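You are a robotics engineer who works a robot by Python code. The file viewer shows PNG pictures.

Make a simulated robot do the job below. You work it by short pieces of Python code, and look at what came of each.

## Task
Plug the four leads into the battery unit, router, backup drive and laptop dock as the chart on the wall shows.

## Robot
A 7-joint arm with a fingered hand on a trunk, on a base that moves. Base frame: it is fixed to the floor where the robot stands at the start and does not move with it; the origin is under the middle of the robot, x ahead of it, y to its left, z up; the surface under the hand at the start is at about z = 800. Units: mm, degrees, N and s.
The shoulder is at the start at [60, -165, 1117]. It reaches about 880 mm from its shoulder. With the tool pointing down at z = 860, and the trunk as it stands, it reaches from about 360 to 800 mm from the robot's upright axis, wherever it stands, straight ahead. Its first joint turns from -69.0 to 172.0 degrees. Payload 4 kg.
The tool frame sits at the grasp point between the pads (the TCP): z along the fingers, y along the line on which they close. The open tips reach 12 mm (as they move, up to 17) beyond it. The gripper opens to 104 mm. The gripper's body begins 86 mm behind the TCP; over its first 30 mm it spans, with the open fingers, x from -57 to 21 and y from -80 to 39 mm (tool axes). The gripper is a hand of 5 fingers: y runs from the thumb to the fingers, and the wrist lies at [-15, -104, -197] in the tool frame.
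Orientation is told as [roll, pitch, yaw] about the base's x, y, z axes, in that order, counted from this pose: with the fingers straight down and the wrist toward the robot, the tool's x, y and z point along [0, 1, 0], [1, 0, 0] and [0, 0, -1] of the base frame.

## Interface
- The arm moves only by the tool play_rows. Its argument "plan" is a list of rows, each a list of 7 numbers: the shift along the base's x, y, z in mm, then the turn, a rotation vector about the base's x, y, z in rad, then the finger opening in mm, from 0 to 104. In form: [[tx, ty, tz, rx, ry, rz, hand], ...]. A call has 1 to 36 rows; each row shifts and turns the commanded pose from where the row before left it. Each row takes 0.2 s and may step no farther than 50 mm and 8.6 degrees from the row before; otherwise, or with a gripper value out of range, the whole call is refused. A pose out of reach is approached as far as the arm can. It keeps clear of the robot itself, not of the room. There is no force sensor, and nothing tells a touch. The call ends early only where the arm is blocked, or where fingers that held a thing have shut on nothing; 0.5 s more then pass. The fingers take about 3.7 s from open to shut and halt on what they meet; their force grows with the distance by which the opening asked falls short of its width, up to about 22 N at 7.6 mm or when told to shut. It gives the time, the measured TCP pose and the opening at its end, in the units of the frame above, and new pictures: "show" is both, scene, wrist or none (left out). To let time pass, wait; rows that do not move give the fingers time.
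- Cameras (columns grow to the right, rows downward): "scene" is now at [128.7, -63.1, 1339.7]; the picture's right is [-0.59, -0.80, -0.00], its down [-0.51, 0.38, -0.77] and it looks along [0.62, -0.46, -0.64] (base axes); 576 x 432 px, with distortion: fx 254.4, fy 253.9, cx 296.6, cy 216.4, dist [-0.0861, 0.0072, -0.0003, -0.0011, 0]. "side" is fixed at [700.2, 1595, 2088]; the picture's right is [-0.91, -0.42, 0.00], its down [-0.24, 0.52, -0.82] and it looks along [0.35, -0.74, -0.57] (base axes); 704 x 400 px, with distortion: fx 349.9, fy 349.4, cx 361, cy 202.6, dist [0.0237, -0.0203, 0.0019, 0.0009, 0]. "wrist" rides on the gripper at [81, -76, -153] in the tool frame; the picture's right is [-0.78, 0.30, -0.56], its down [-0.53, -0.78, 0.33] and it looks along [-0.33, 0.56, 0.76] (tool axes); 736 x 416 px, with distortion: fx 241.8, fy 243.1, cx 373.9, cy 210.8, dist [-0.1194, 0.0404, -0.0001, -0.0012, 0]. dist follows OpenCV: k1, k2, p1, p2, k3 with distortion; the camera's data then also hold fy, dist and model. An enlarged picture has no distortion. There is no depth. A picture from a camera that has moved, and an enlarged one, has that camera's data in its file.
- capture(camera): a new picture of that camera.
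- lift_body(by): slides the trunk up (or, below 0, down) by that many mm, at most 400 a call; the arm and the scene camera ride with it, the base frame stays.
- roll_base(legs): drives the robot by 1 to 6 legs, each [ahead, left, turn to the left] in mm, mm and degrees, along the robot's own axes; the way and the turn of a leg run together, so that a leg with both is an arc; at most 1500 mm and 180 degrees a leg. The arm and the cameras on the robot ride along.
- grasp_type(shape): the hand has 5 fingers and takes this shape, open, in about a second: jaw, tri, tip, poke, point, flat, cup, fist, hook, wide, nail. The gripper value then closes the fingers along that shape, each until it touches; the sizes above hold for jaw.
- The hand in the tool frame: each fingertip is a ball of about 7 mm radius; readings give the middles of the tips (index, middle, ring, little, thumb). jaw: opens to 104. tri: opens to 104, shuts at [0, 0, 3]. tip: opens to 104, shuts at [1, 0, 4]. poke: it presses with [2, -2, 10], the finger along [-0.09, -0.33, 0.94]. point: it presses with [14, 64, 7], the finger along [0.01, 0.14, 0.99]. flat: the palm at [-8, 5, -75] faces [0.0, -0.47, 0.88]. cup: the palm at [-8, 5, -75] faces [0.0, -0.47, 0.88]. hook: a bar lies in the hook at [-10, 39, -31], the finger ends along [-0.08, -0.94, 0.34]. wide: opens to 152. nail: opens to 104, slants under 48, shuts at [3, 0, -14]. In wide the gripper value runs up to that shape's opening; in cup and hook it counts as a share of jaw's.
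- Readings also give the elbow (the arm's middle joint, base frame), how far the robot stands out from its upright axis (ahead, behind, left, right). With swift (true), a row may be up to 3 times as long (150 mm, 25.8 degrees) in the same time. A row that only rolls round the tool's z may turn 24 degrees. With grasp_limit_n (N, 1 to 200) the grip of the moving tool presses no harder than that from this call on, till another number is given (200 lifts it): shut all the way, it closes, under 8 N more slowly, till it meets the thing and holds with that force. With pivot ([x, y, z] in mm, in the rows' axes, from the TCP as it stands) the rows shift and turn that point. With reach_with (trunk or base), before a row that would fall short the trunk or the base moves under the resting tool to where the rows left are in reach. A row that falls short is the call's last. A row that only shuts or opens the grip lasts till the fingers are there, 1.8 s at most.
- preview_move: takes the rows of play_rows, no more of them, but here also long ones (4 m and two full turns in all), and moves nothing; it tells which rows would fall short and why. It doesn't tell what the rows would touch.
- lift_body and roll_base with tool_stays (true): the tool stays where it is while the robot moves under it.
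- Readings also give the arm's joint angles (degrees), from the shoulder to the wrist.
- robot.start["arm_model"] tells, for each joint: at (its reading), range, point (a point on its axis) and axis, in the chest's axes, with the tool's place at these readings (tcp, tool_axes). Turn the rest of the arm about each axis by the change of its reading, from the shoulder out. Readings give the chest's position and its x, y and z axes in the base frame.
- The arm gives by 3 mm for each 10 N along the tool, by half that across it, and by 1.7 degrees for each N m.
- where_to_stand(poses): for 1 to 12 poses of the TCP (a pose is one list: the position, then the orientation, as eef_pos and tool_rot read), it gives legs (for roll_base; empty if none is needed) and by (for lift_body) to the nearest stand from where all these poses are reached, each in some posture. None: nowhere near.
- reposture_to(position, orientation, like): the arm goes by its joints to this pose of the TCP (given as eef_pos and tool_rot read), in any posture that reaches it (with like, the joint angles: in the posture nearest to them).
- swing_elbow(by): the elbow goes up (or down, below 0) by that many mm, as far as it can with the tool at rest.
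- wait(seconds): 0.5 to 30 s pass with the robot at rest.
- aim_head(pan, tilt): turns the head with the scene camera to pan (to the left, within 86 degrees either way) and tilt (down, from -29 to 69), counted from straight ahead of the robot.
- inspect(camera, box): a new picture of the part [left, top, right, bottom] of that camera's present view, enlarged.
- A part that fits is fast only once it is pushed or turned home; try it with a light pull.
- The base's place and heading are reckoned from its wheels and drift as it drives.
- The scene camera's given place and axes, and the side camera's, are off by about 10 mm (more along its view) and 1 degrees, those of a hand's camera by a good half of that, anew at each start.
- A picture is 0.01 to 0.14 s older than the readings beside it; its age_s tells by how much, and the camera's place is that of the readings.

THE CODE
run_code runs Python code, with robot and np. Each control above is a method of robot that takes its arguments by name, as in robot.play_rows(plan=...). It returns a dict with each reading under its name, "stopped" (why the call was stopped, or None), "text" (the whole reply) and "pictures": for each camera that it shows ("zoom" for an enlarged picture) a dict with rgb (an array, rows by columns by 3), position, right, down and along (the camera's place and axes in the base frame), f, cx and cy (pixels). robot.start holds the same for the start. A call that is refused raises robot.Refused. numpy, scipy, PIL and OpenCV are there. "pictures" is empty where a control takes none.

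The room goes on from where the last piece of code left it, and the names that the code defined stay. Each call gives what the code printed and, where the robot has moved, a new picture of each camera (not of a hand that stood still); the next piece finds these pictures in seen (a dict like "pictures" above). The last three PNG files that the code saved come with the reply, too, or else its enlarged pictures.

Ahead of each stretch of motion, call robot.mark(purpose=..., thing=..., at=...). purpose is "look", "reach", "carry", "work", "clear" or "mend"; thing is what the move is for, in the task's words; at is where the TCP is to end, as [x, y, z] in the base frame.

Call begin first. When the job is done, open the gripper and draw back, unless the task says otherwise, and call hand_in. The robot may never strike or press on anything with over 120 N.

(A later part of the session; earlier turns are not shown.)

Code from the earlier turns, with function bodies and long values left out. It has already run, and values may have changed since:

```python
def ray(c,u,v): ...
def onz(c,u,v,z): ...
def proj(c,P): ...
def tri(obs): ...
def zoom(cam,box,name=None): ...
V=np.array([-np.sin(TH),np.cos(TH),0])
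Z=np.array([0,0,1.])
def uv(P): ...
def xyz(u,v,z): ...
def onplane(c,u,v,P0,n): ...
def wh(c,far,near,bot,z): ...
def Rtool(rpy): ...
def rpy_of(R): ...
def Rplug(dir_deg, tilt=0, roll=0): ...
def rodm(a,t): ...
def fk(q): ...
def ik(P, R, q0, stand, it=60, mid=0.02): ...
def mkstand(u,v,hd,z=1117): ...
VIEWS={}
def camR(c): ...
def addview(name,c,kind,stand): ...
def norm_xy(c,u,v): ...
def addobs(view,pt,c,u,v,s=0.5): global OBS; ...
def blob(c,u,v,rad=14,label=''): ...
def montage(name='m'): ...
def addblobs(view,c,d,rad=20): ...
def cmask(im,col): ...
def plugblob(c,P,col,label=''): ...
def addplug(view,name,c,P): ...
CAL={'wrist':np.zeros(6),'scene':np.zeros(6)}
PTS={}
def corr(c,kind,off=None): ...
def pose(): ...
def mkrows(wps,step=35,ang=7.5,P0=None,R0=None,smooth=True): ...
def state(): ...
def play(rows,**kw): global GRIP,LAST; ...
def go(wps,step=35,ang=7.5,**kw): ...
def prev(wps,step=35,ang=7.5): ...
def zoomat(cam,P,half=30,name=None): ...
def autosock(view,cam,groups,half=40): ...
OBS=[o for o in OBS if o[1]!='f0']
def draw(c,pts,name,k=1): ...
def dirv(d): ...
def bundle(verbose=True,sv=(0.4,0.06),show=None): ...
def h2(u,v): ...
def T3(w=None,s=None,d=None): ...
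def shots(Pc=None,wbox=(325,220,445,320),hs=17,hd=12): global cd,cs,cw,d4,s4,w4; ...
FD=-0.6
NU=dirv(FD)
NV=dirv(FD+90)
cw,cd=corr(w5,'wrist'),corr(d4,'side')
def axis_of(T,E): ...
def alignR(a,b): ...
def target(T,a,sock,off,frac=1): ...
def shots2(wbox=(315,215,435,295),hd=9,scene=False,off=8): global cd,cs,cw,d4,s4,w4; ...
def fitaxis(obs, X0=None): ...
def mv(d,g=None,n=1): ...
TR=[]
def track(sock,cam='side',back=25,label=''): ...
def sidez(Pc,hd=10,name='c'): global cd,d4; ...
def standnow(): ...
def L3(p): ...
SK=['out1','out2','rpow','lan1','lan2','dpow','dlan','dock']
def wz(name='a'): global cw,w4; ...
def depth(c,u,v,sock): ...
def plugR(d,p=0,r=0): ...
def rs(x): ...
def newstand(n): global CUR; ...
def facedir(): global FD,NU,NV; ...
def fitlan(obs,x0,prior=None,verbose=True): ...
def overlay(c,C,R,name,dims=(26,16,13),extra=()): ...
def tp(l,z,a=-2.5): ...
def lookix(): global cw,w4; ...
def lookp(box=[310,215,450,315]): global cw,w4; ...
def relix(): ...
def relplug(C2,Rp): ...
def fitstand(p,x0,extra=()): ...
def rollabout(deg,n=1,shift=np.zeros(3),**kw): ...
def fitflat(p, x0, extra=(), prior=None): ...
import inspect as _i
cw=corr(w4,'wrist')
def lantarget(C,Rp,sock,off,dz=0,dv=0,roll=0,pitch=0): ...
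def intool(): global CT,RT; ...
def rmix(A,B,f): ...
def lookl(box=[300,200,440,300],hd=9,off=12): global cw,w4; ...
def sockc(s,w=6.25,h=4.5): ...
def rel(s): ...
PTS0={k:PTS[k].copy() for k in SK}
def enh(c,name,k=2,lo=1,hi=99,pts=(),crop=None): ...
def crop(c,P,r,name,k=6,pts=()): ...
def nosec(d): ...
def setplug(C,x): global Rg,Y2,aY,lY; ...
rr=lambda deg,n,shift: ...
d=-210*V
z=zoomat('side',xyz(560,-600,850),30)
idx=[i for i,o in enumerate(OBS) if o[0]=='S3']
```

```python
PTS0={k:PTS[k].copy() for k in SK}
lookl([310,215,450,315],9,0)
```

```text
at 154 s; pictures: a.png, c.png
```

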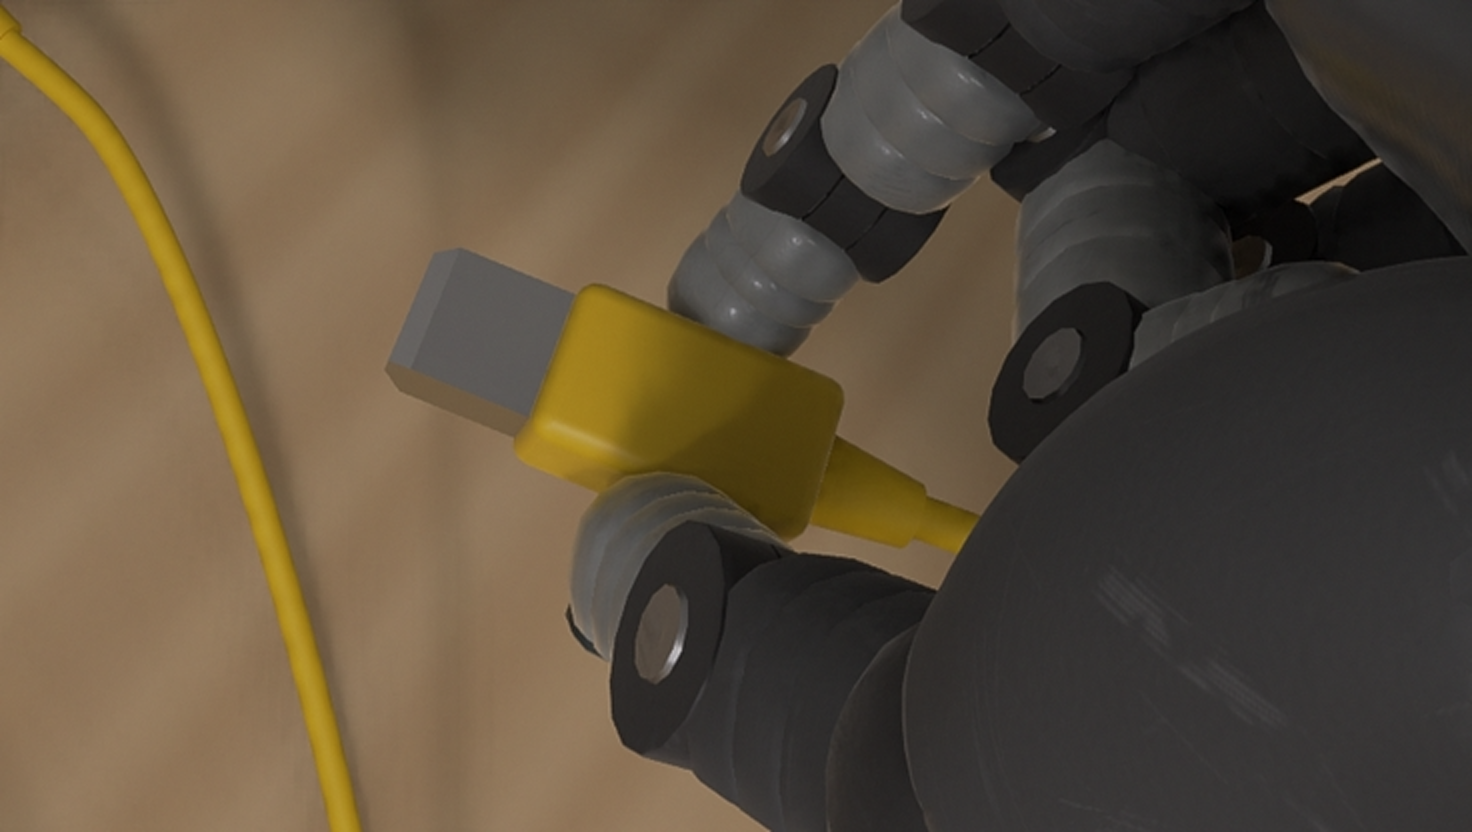

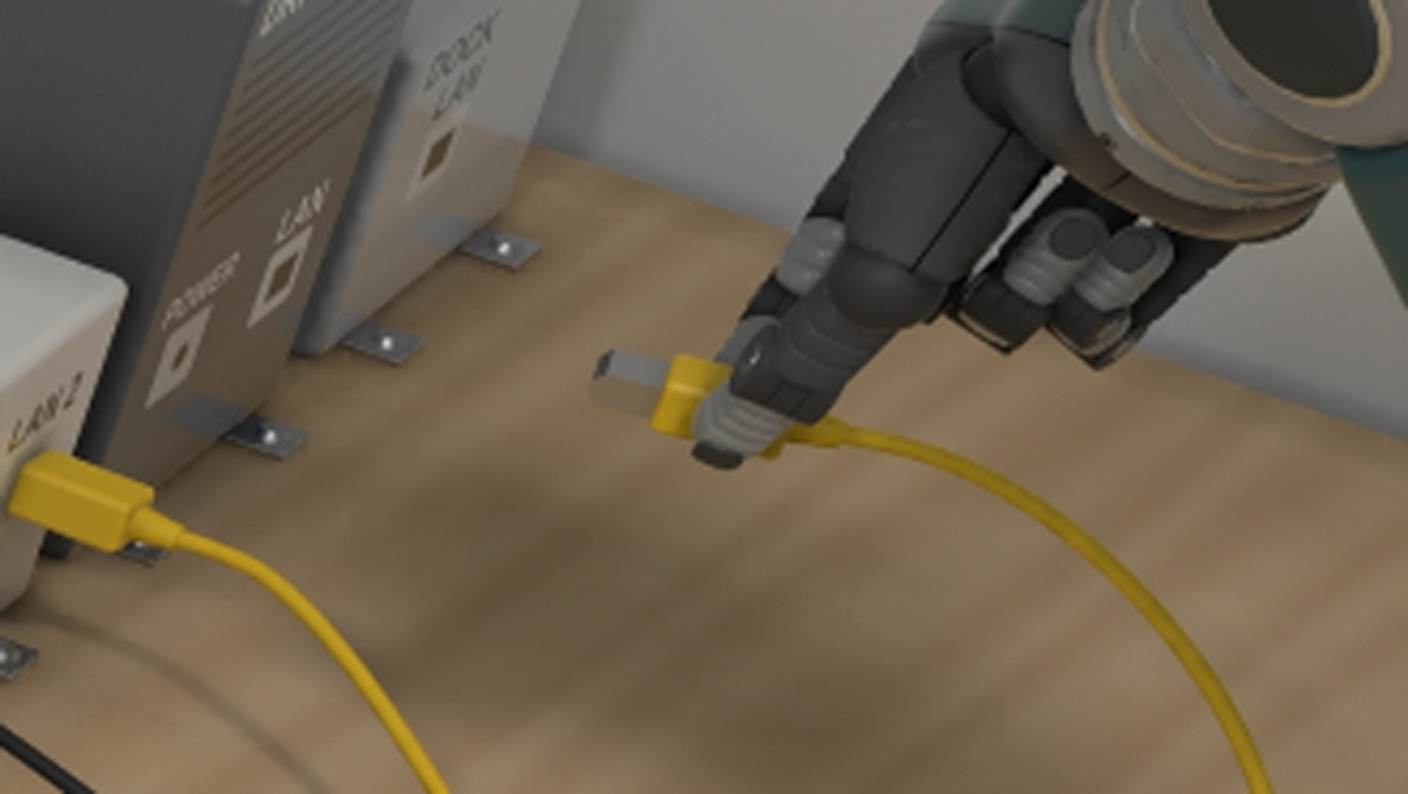

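```python
C,Rp,x=fitflat([(461,248),(411,369),(576,294),(528,416),(400,392),(919,515),(435,253),(387,365)],[620,-643,931,14,0,0],extra=[(cd,(-23.6,0,0),846,434,3),(cd,(26,5.85,0),592,385,3)]);intool()
Pt,Rt=lantarget(C,Rp,'dock',12)
P,R=pose()
wps=[(xyz(650,-800,915),rmix(R,Rt,.7)),(Pt-45*NU+22*Z+8*NV,Rt),(Pt-15*NU+3*Z,Rt,None,20),(Pt,Rt,None,10)]
rows=mkrows(wps,32,6);t=robot.preview_move(plan=rows)['text'];print(t)
if 'every row' in t:
    go(wps,32,6,grasp_limit_n=15);lookl()
```

```text
centre [ 623.2 -641.3  929.6] dir,pitch,roll [14.7  0.2 -3.1] sd [0.1 0.3 0.5 0.5 0.9 1.8] res [ 0.1  0.5  0.6 -0.1 -0.7  0.   0.1 -0.2  0.4  0.5 -0.8  0.1 -0.  -1.6
 -0.5  0.6  0.8 -0.6 -0.2  0.2]
in tool [0.8 0.2 6.1] [-19.6  -1.1 176.7]
index [ -1.6 -12.8   2.4] thumb [-2.3 13.   4.3]
every row is in reach
fingertips at the last pose, as now bent (base frame): [[352.0, -1100.0, 848.0], [330.0, -1078.0, 903.0], [314.0, -1068.0, 904.0], [302.0, -1062.0, 905.0], [361.0, -1075.0, 850.0]]
t 157.1 stopped None uvz [ 716.8 -892.   850.8] rot [19.7, 3.1, -112.5] gap 12.9 tips [0.9, 12.4, 4.0] [-0.4, -12.9, 1.9] q [28.1, 33.6, 38.4, 65.4, -18.4, -77.2, 71.0] elbow [ 360.1 -648.9  959.8] base [-95.0, -370.2, 0.1] chest [-94.5, -375.6, 1197.9]
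 err [0.15 0.31 0.08] [-0.16 -0.2   0.08]
at 157 s; pictures: scene, wrist, side, a.png, c.png
```

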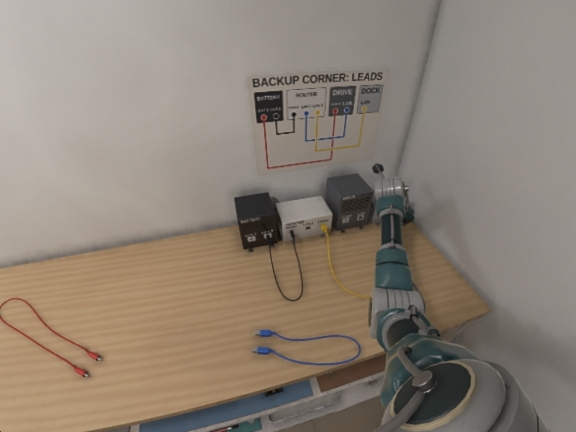

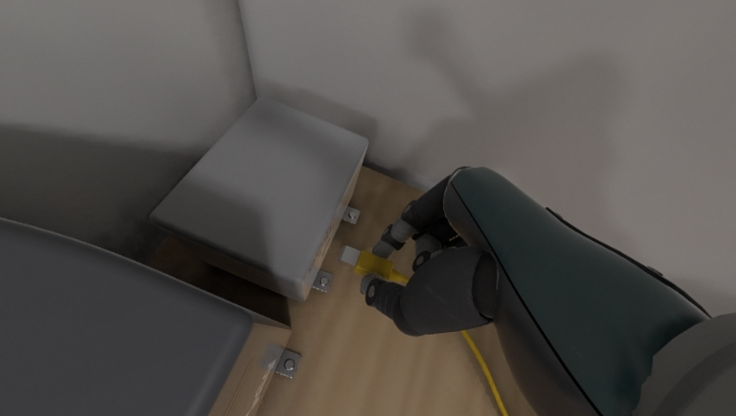

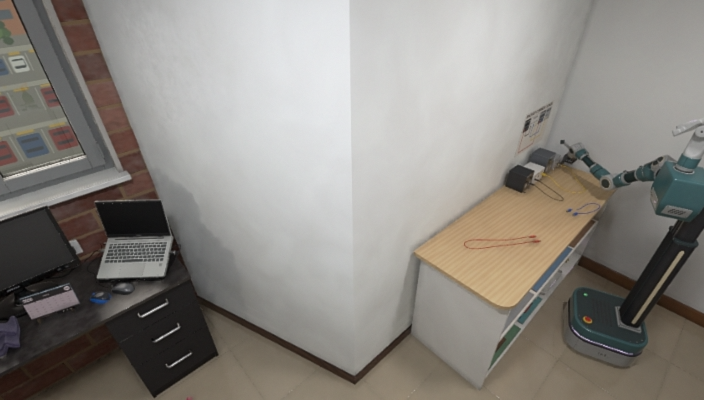

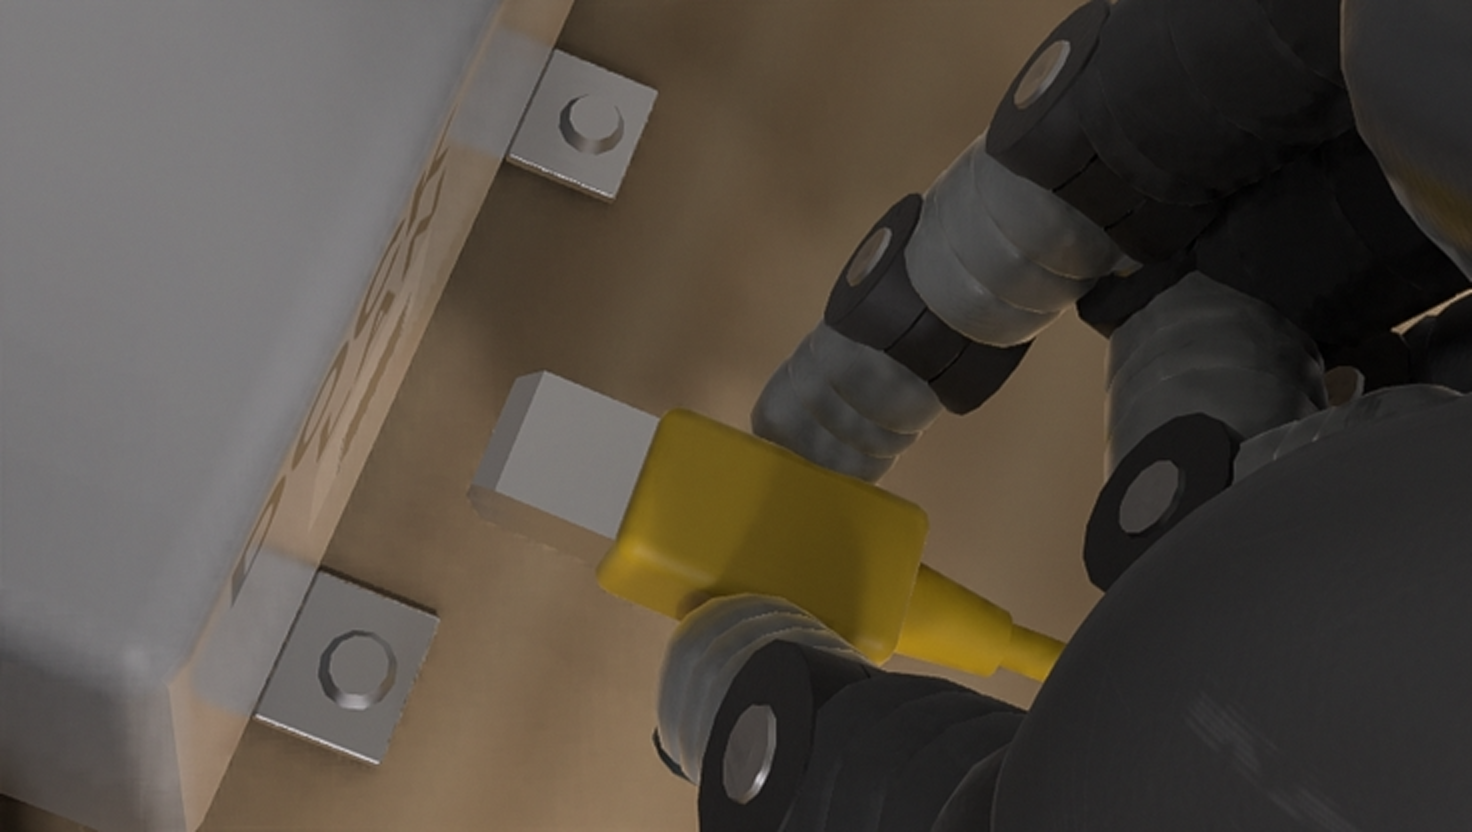

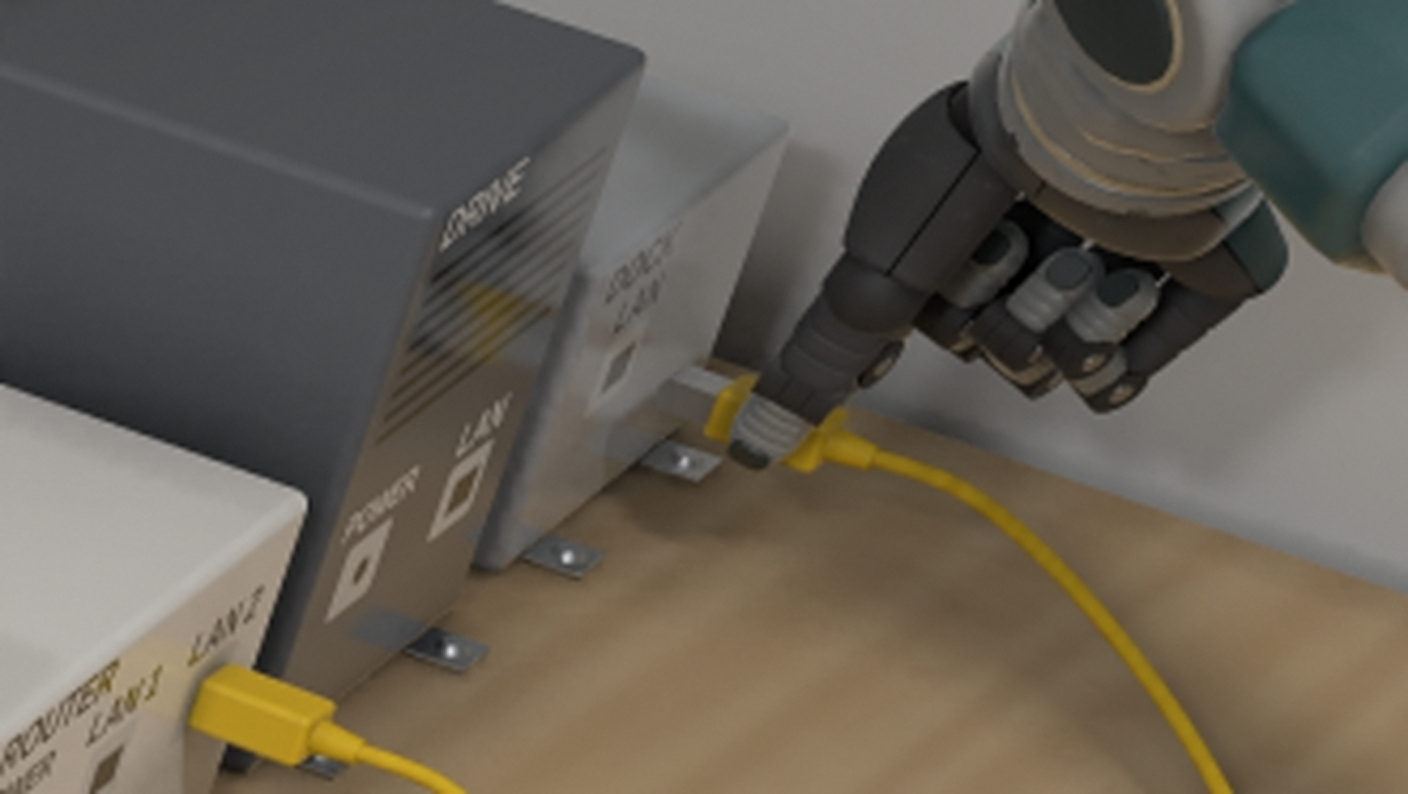

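```python
C,Rp,x=fitflat([(545,371),(494,491),(661,418),(612,538),(483,516),(1004,645),(518,378),(469,487)],[720,-892,845,0,0,0],extra=[(cd,(-23.6,0,0),874,457,3),(cd,(23.8,-5.85,4.1),694,364,3)]);intool()
S_=tri([(cw,*h2(369,385)),(cd,*h2(619,366))]);print(uv(S_[0]),S_[1],uv(PTS['dock']));PTS['dock']=S_[0];rel('dock')
z=corr(zoom('wrist',[315,225,385,265]),'wrist');enh(z,'a',pts=sockc('dock',7,5))
crop(cd,PTS['dock']-12*NU,50,'c',8,nosec(26-(C+26*Rp[:,0]-PTS['dock'])@NU)+nosec(23.8))
```

```text
centre [ 720.9 -892.8  844.3] dir,pitch,roll [-1.3 -0.3  1.3] sd [0.1 0.2 0.6 0.5 1.  1.8] res [ 0.4  0.5  0.7 -0.2 -0.7  0.1 -0.   0.1  0.4  0.7 -0.5  0.2  0.4 -2.
 -0.1  0.7 -0.3 -0.7 -2.9 -0.2]
in tool [1.7 1.  7.4] [-20.   -0.5 178.2]
index [ -2.  -11.5   2.6] thumb [-3.8 13.8  4.9]
[ 757.8 -893.7  844.7] [0.8, 0.8] [ 757.5 -892.8  845.2]
tip rel socket: along -10.9 left 0.2 up -0.5
at 157 s; pictures: a.png, c.png
```

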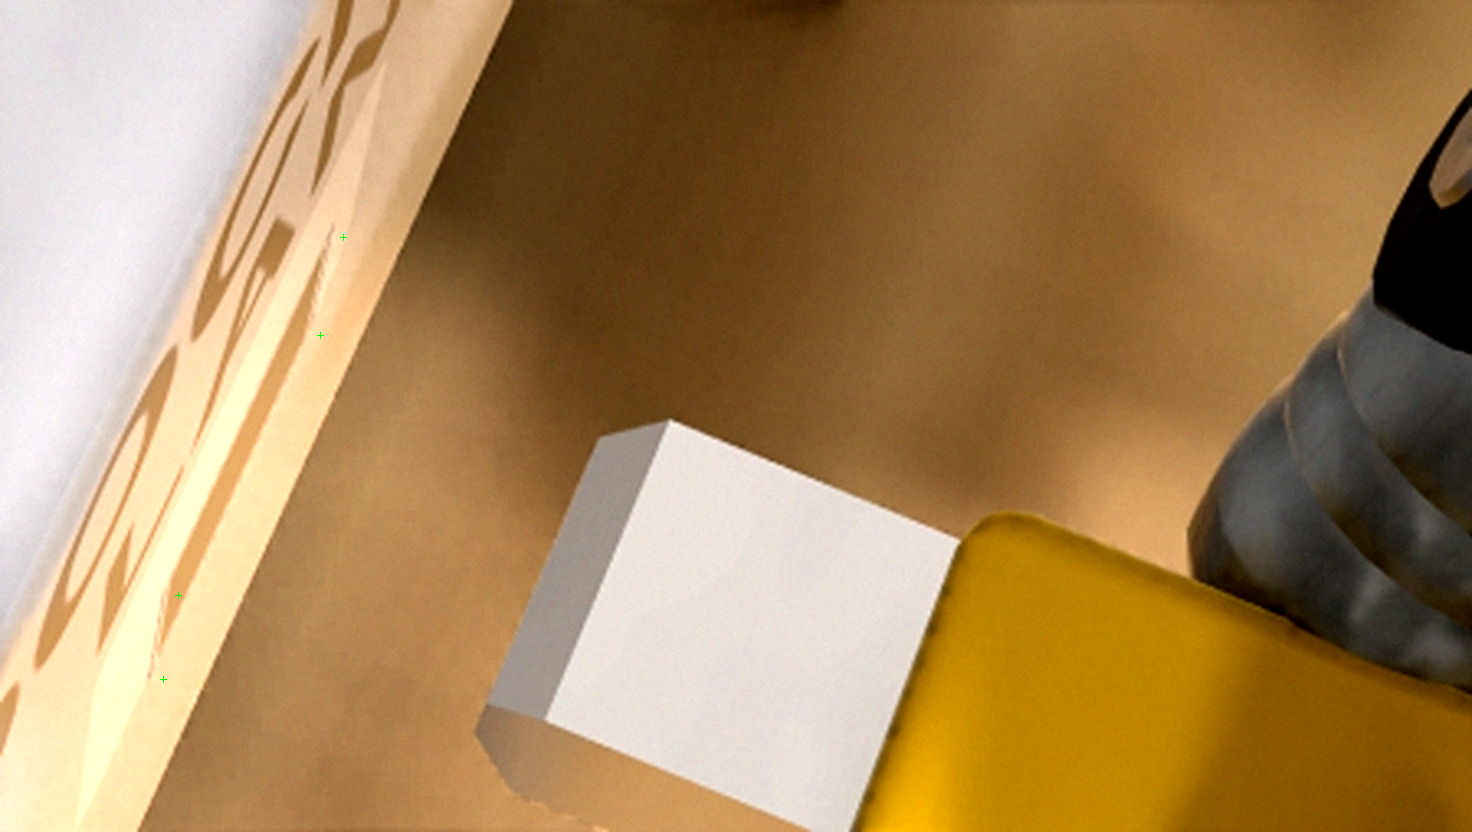

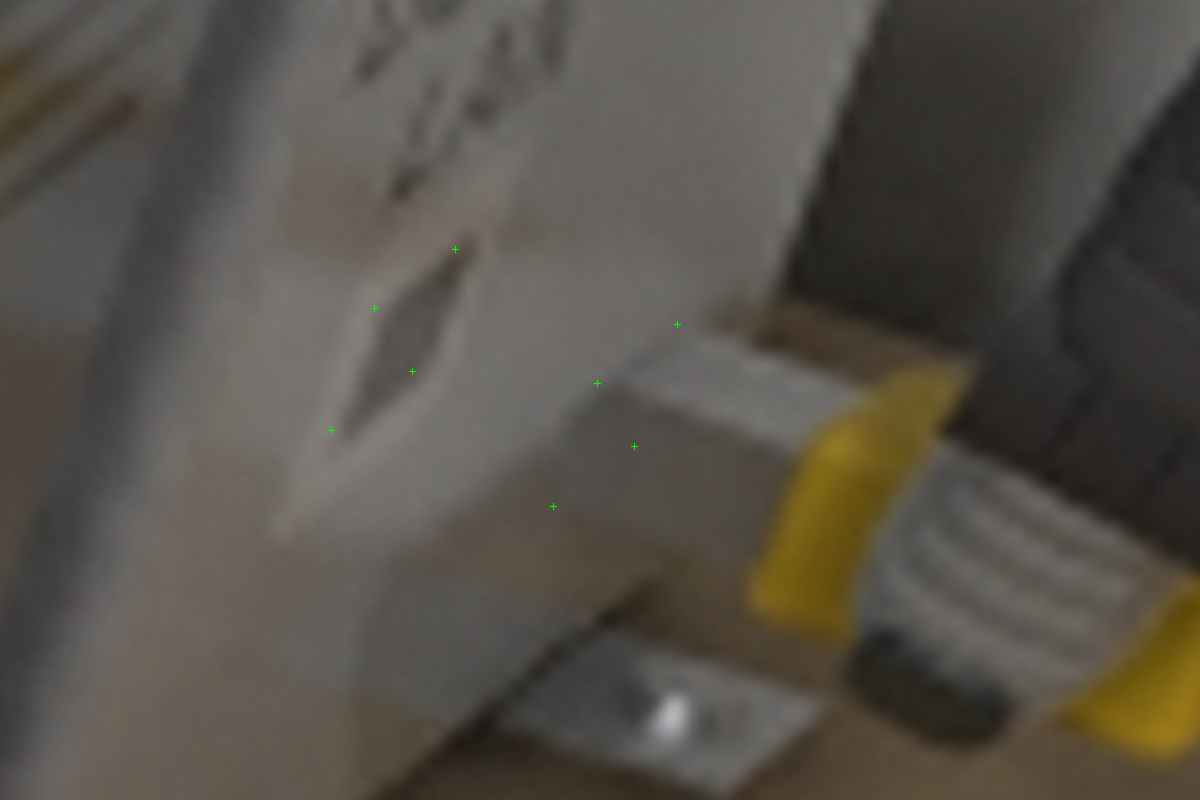

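```python
robot.mark(purpose='work',thing='yellow lead into dock LAN',at=L3(pose()[0]+27*NU))
TR.clear();track('dock',label='-11')
play(mv(4*NU+0.4*Z)+mv(4*NU)+mv(3*NU)+mv(2*NU)+mv(2*NU+0.4*NV)+mv(8*NU+3.0*NV,n=4));track('dock',label='12');lookl()
```

```text
t 159.3 stopped None uvz [ 736.4 -890.9  851.6] rot [19.5, 2.9, -112.7] gap 13.0 tips [0.9, 12.4, 4.0] [-0.4, -10.6, 1.8] q [32.9, 34.8, 35.5, 58.9, -20.4, -75.2, 72.7] elbow [ 380.6 -650.1  977.4] base [-95.1, -370.2, -0.0] chest [-95.9, -376.1, 1197.3]
at 159 s; pictures: scene, wrist, side, t.png, a.png, c.png
```

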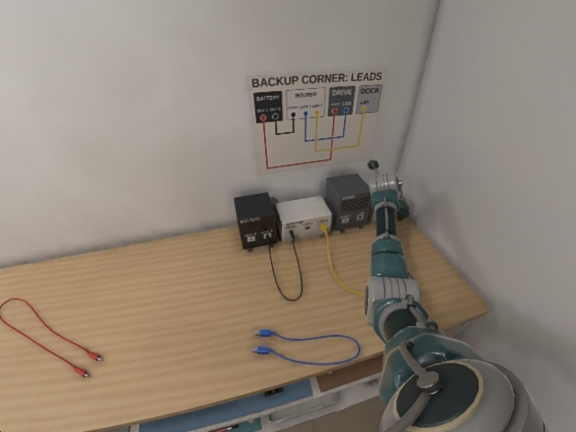

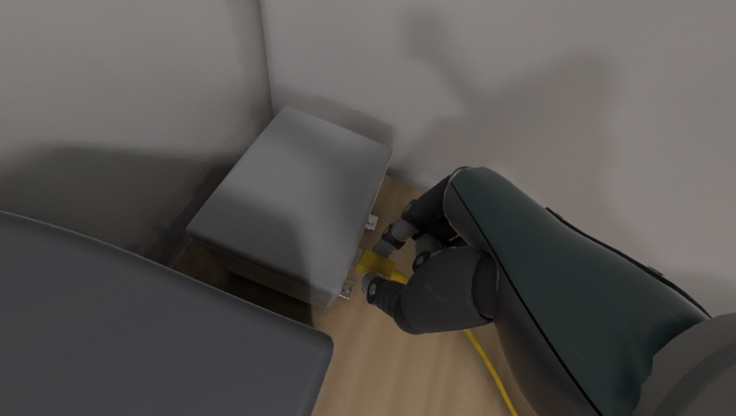

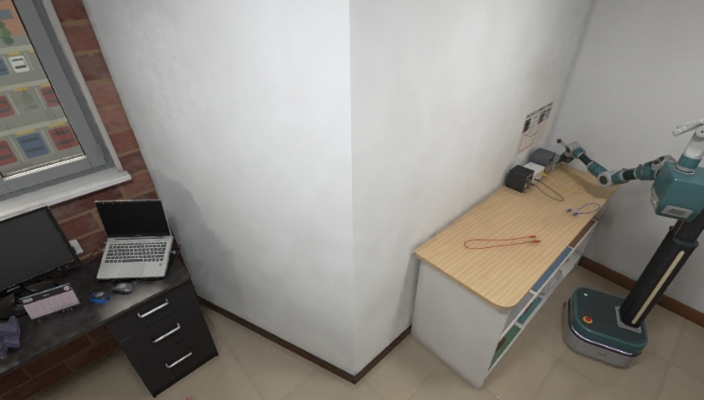

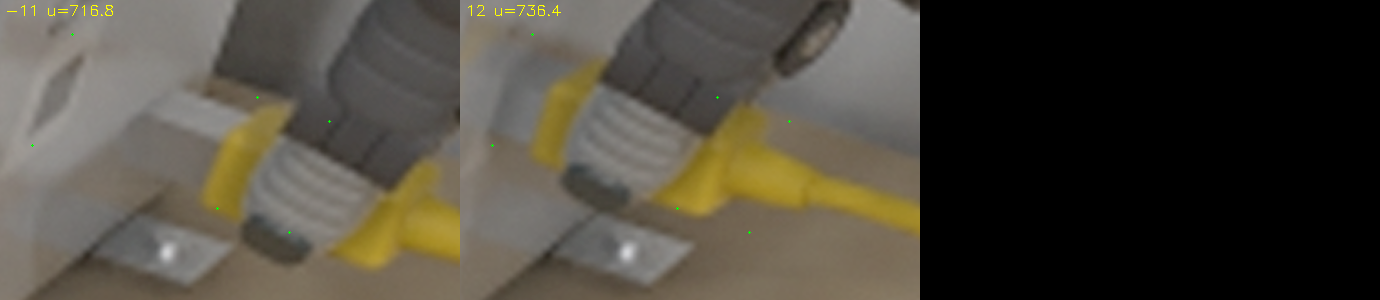

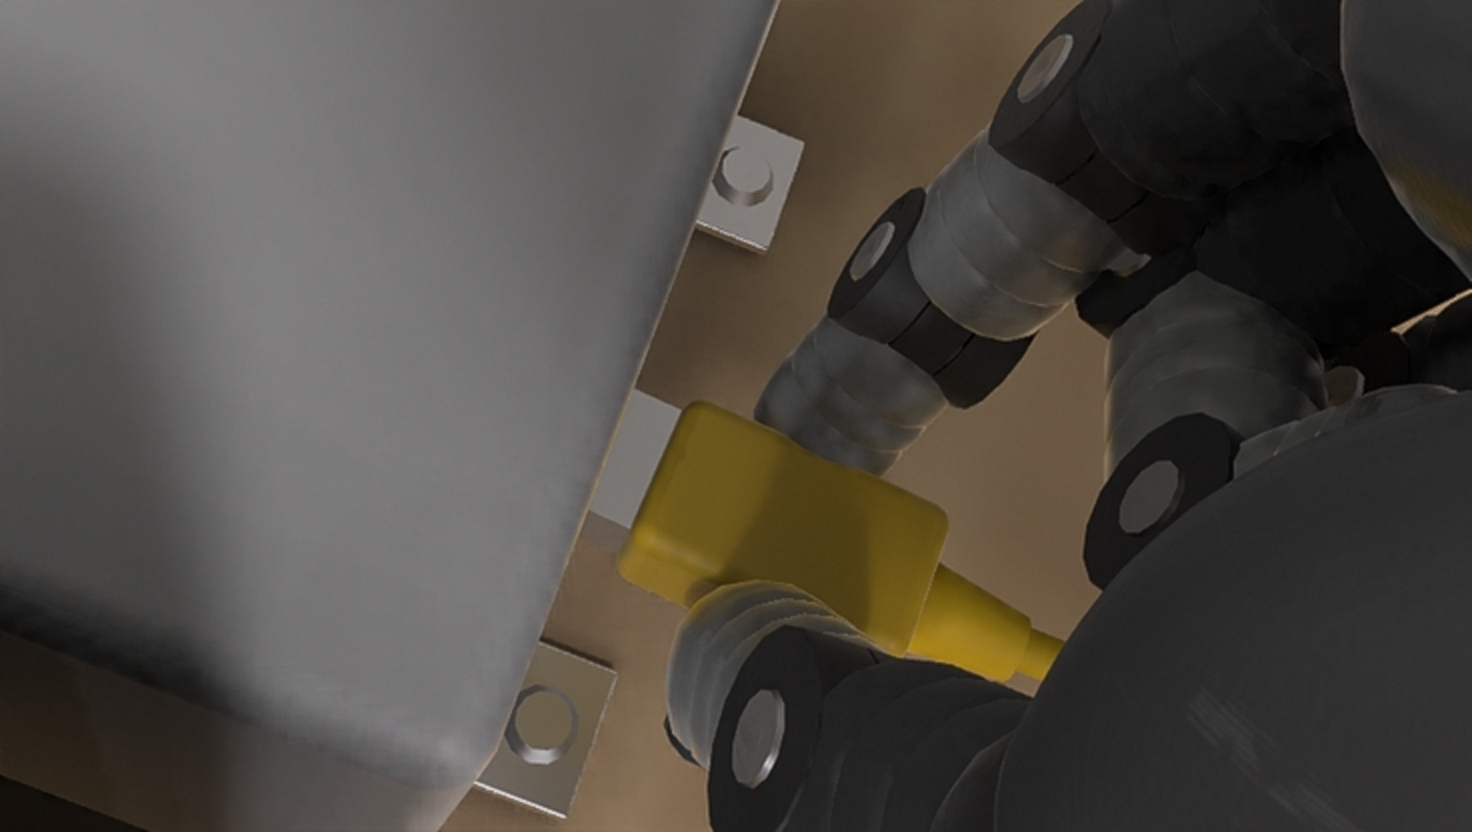

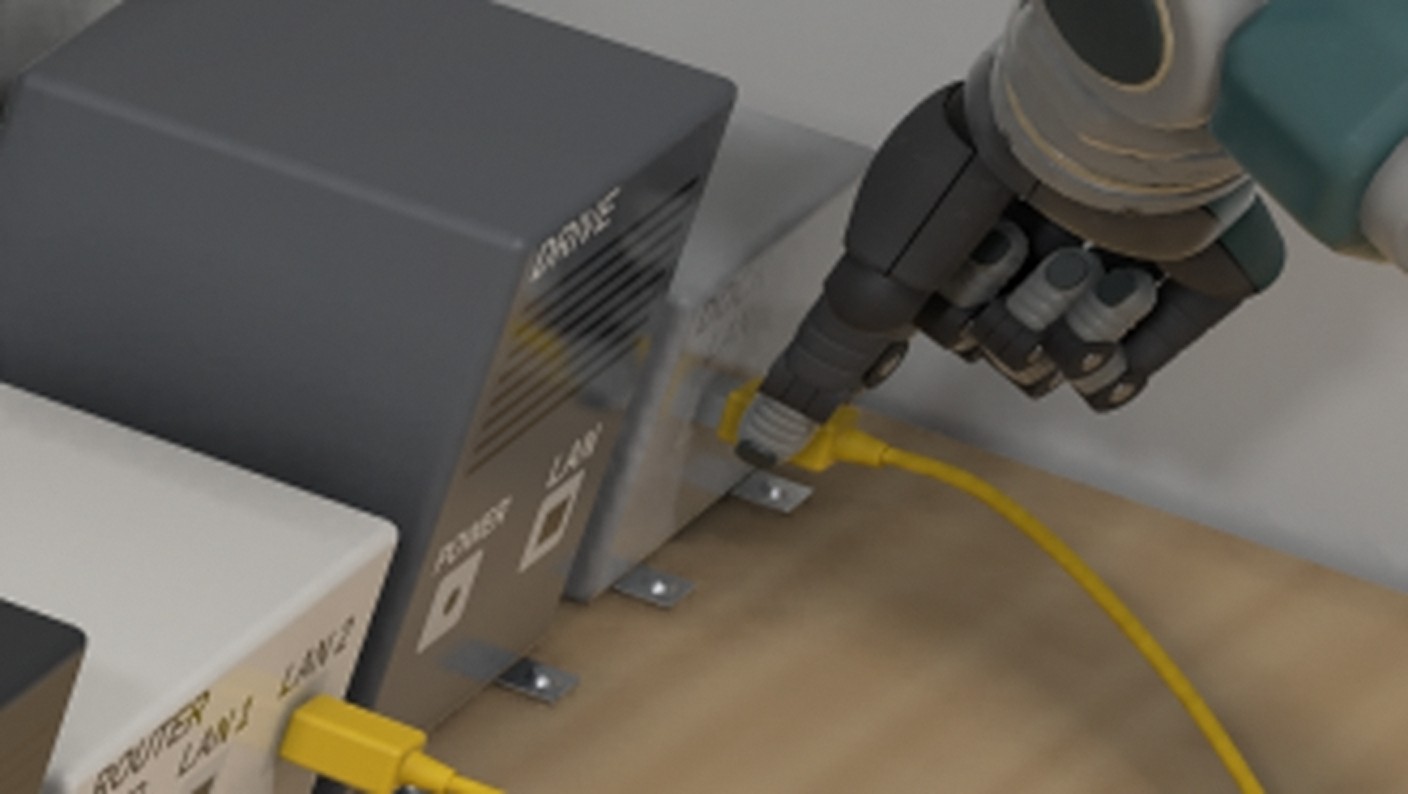

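```python
play(mv(0.5*NV-0.6*Z+1*NU)+mv(10*NU+2.5*NV-0.6*Z,n=5),grasp_limit_n=200);track('dock',label='23');lookl()
```

```text
t 160.8 stopped None uvz [ 745.  -890.3  850.6] rot [19.1, 2.8, -112.9] gap 12.4 tips [0.3, 14.9, 4.6] [-1.0, -9.1, 2.2] q [35.0, 35.2, 34.3, 55.6, -21.5, -74.1, 73.7] elbow [ 384.2 -649.5  982.4] base [-95.1, -370.2, -0.0] chest [-97.9, -376.9, 1197.1]
at 161 s; pictures: scene, wrist, side, t.png, a.png, c.png
```

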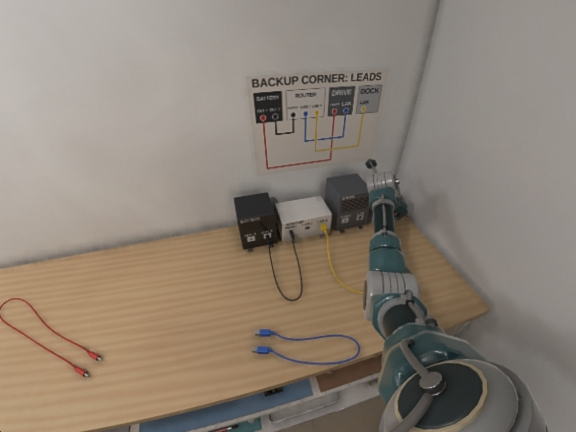

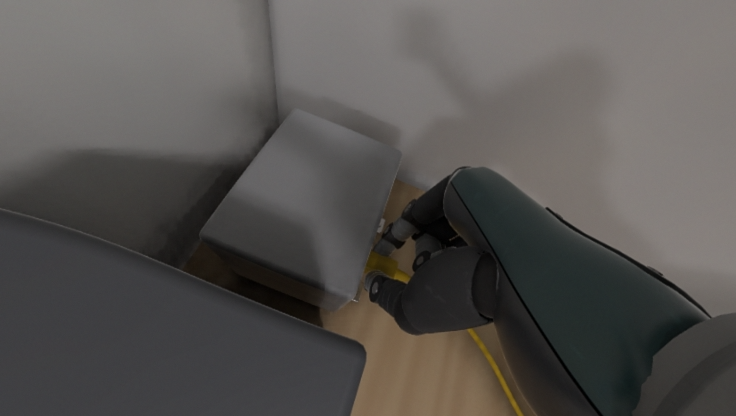

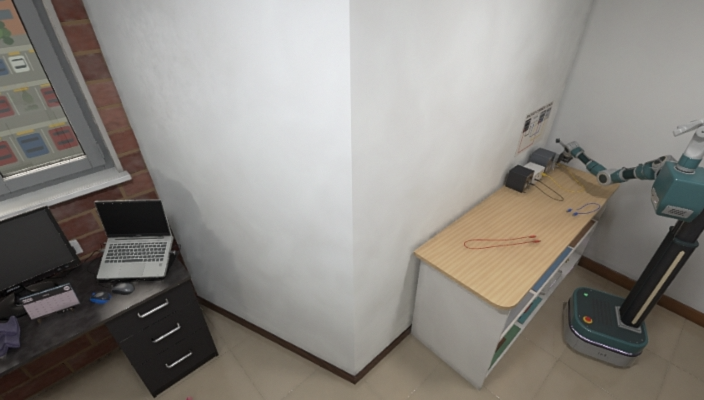

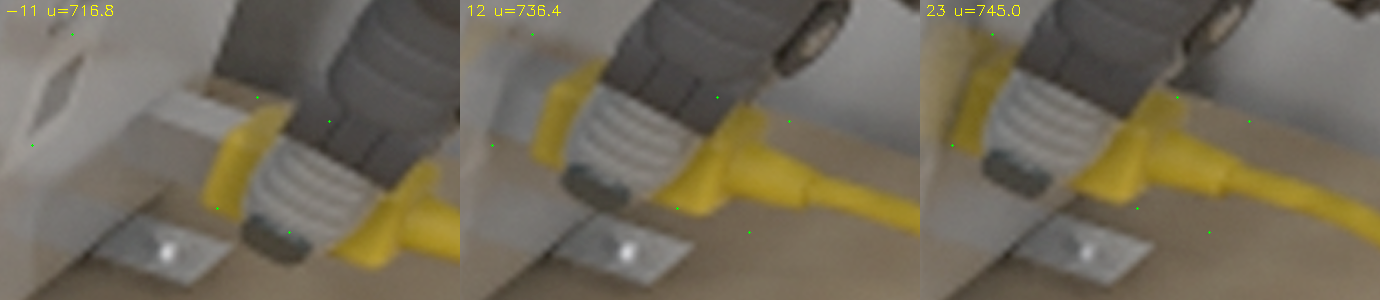

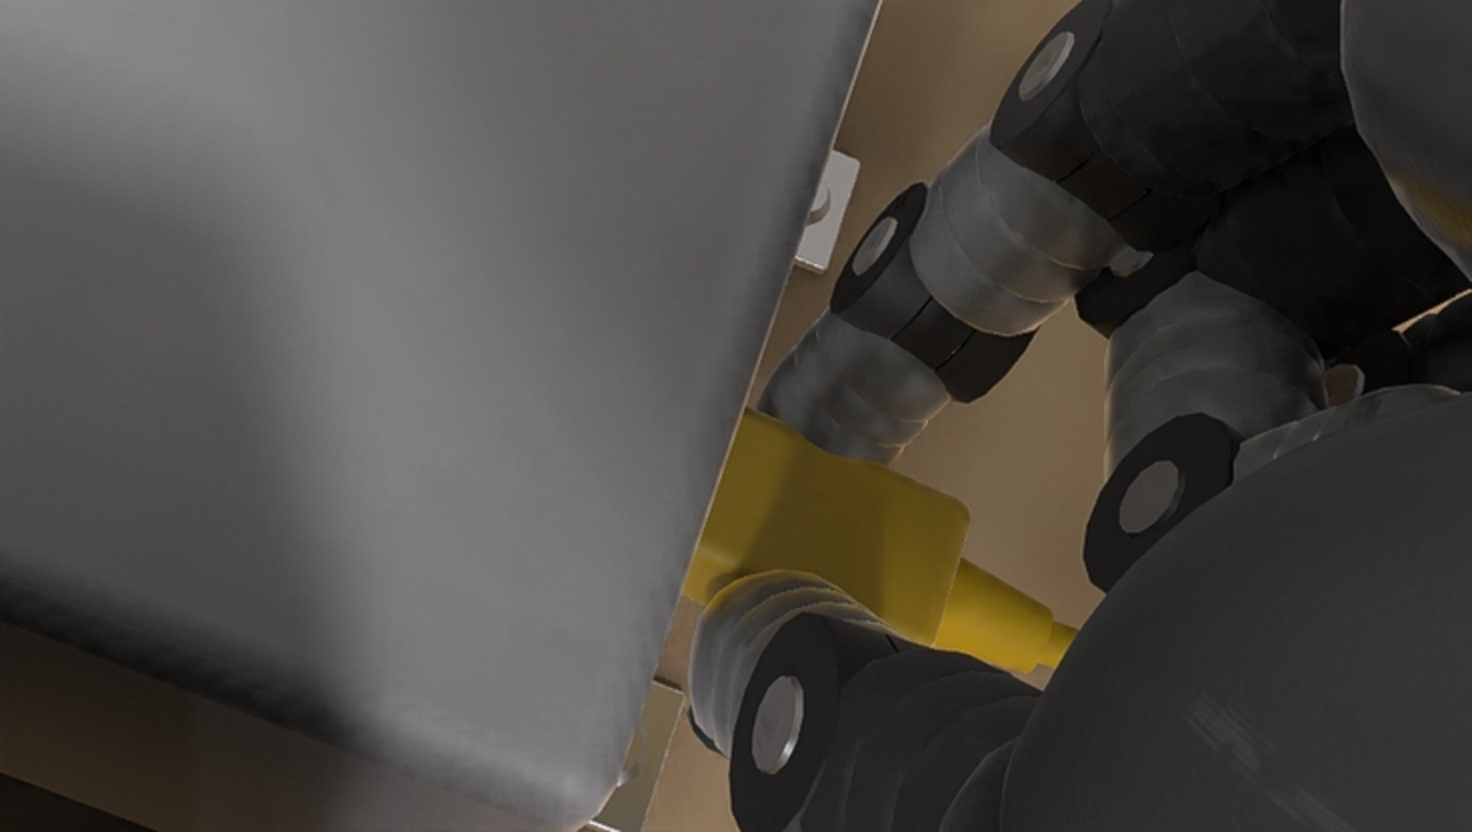

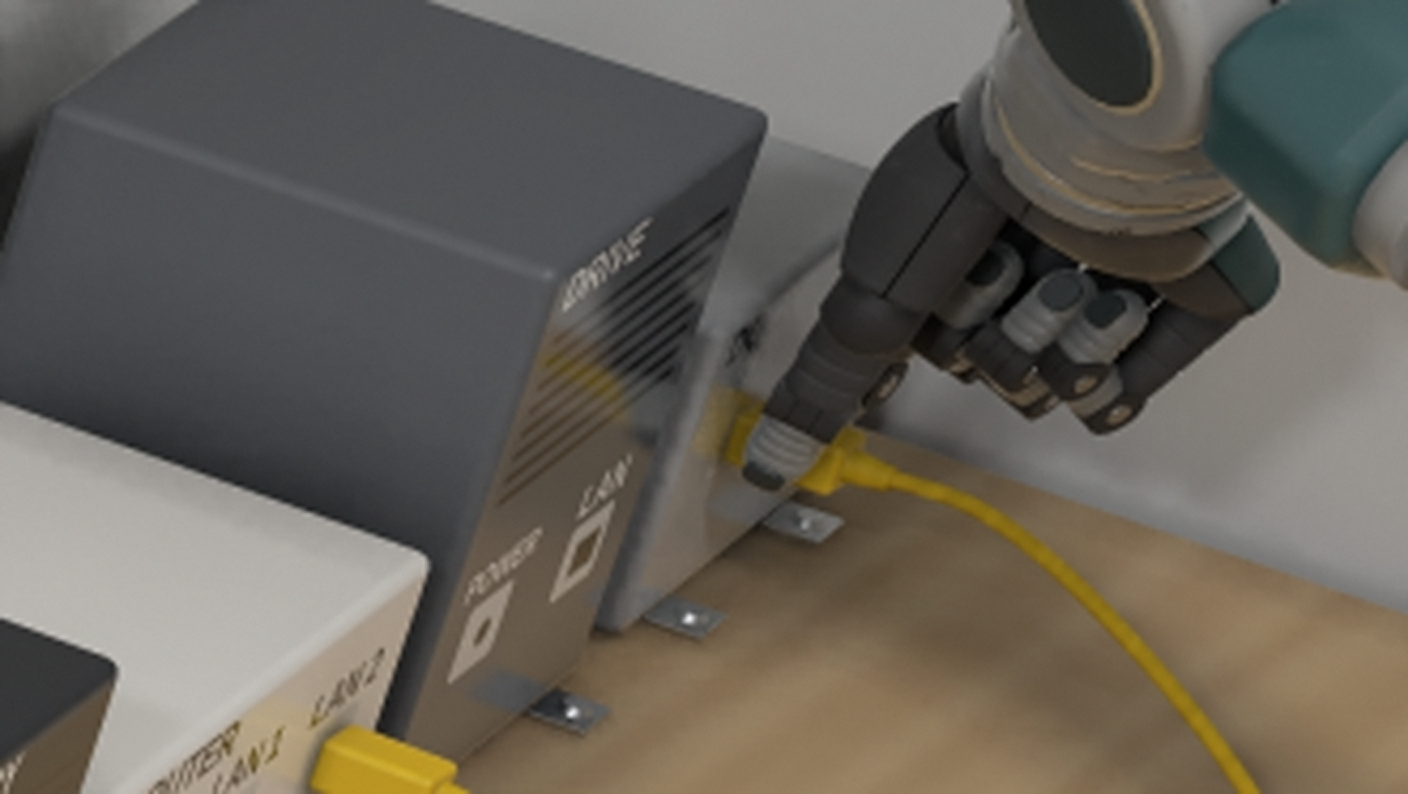

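```python
play(mv(-12*NU-4*NV,n=4));track('dock',label='pull')
c0=corr(robot.capture(camera='scene')['pictures']['scene'],'scene')
B1=onz(c0,266,333,807);B2=onz(c0,263,350,807);print(uv(B1),uv(B2))
s4=zoomat('scene',(B1+B2)/2,18);cs=corr(s4,'scene');draw(s4,[],'b',2);sidez((B1+B2)/2,9)
```

```text
t 162.1 stopped None uvz [ 741.5 -889.1  849.8] rot [19.6, 2.9, -112.4] gap 12.3 tips [1.2, 13.4, 3.3] [2.2, -9.6, 1.8] q [32.6, 34.7, 35.7, 59.2, -20.2, -74.7, 72.7] elbow [ 378.  -645.3  973.7] base [-94.7, -370.3, 0.1] chest [-92.9, -377.2, 1197.0]
[ 473.4 -412.   807. ] [ 435.2 -397.1  807. ]
at 162 s; pictures: scene, wrist, side, t.png, b.png, c.png
```

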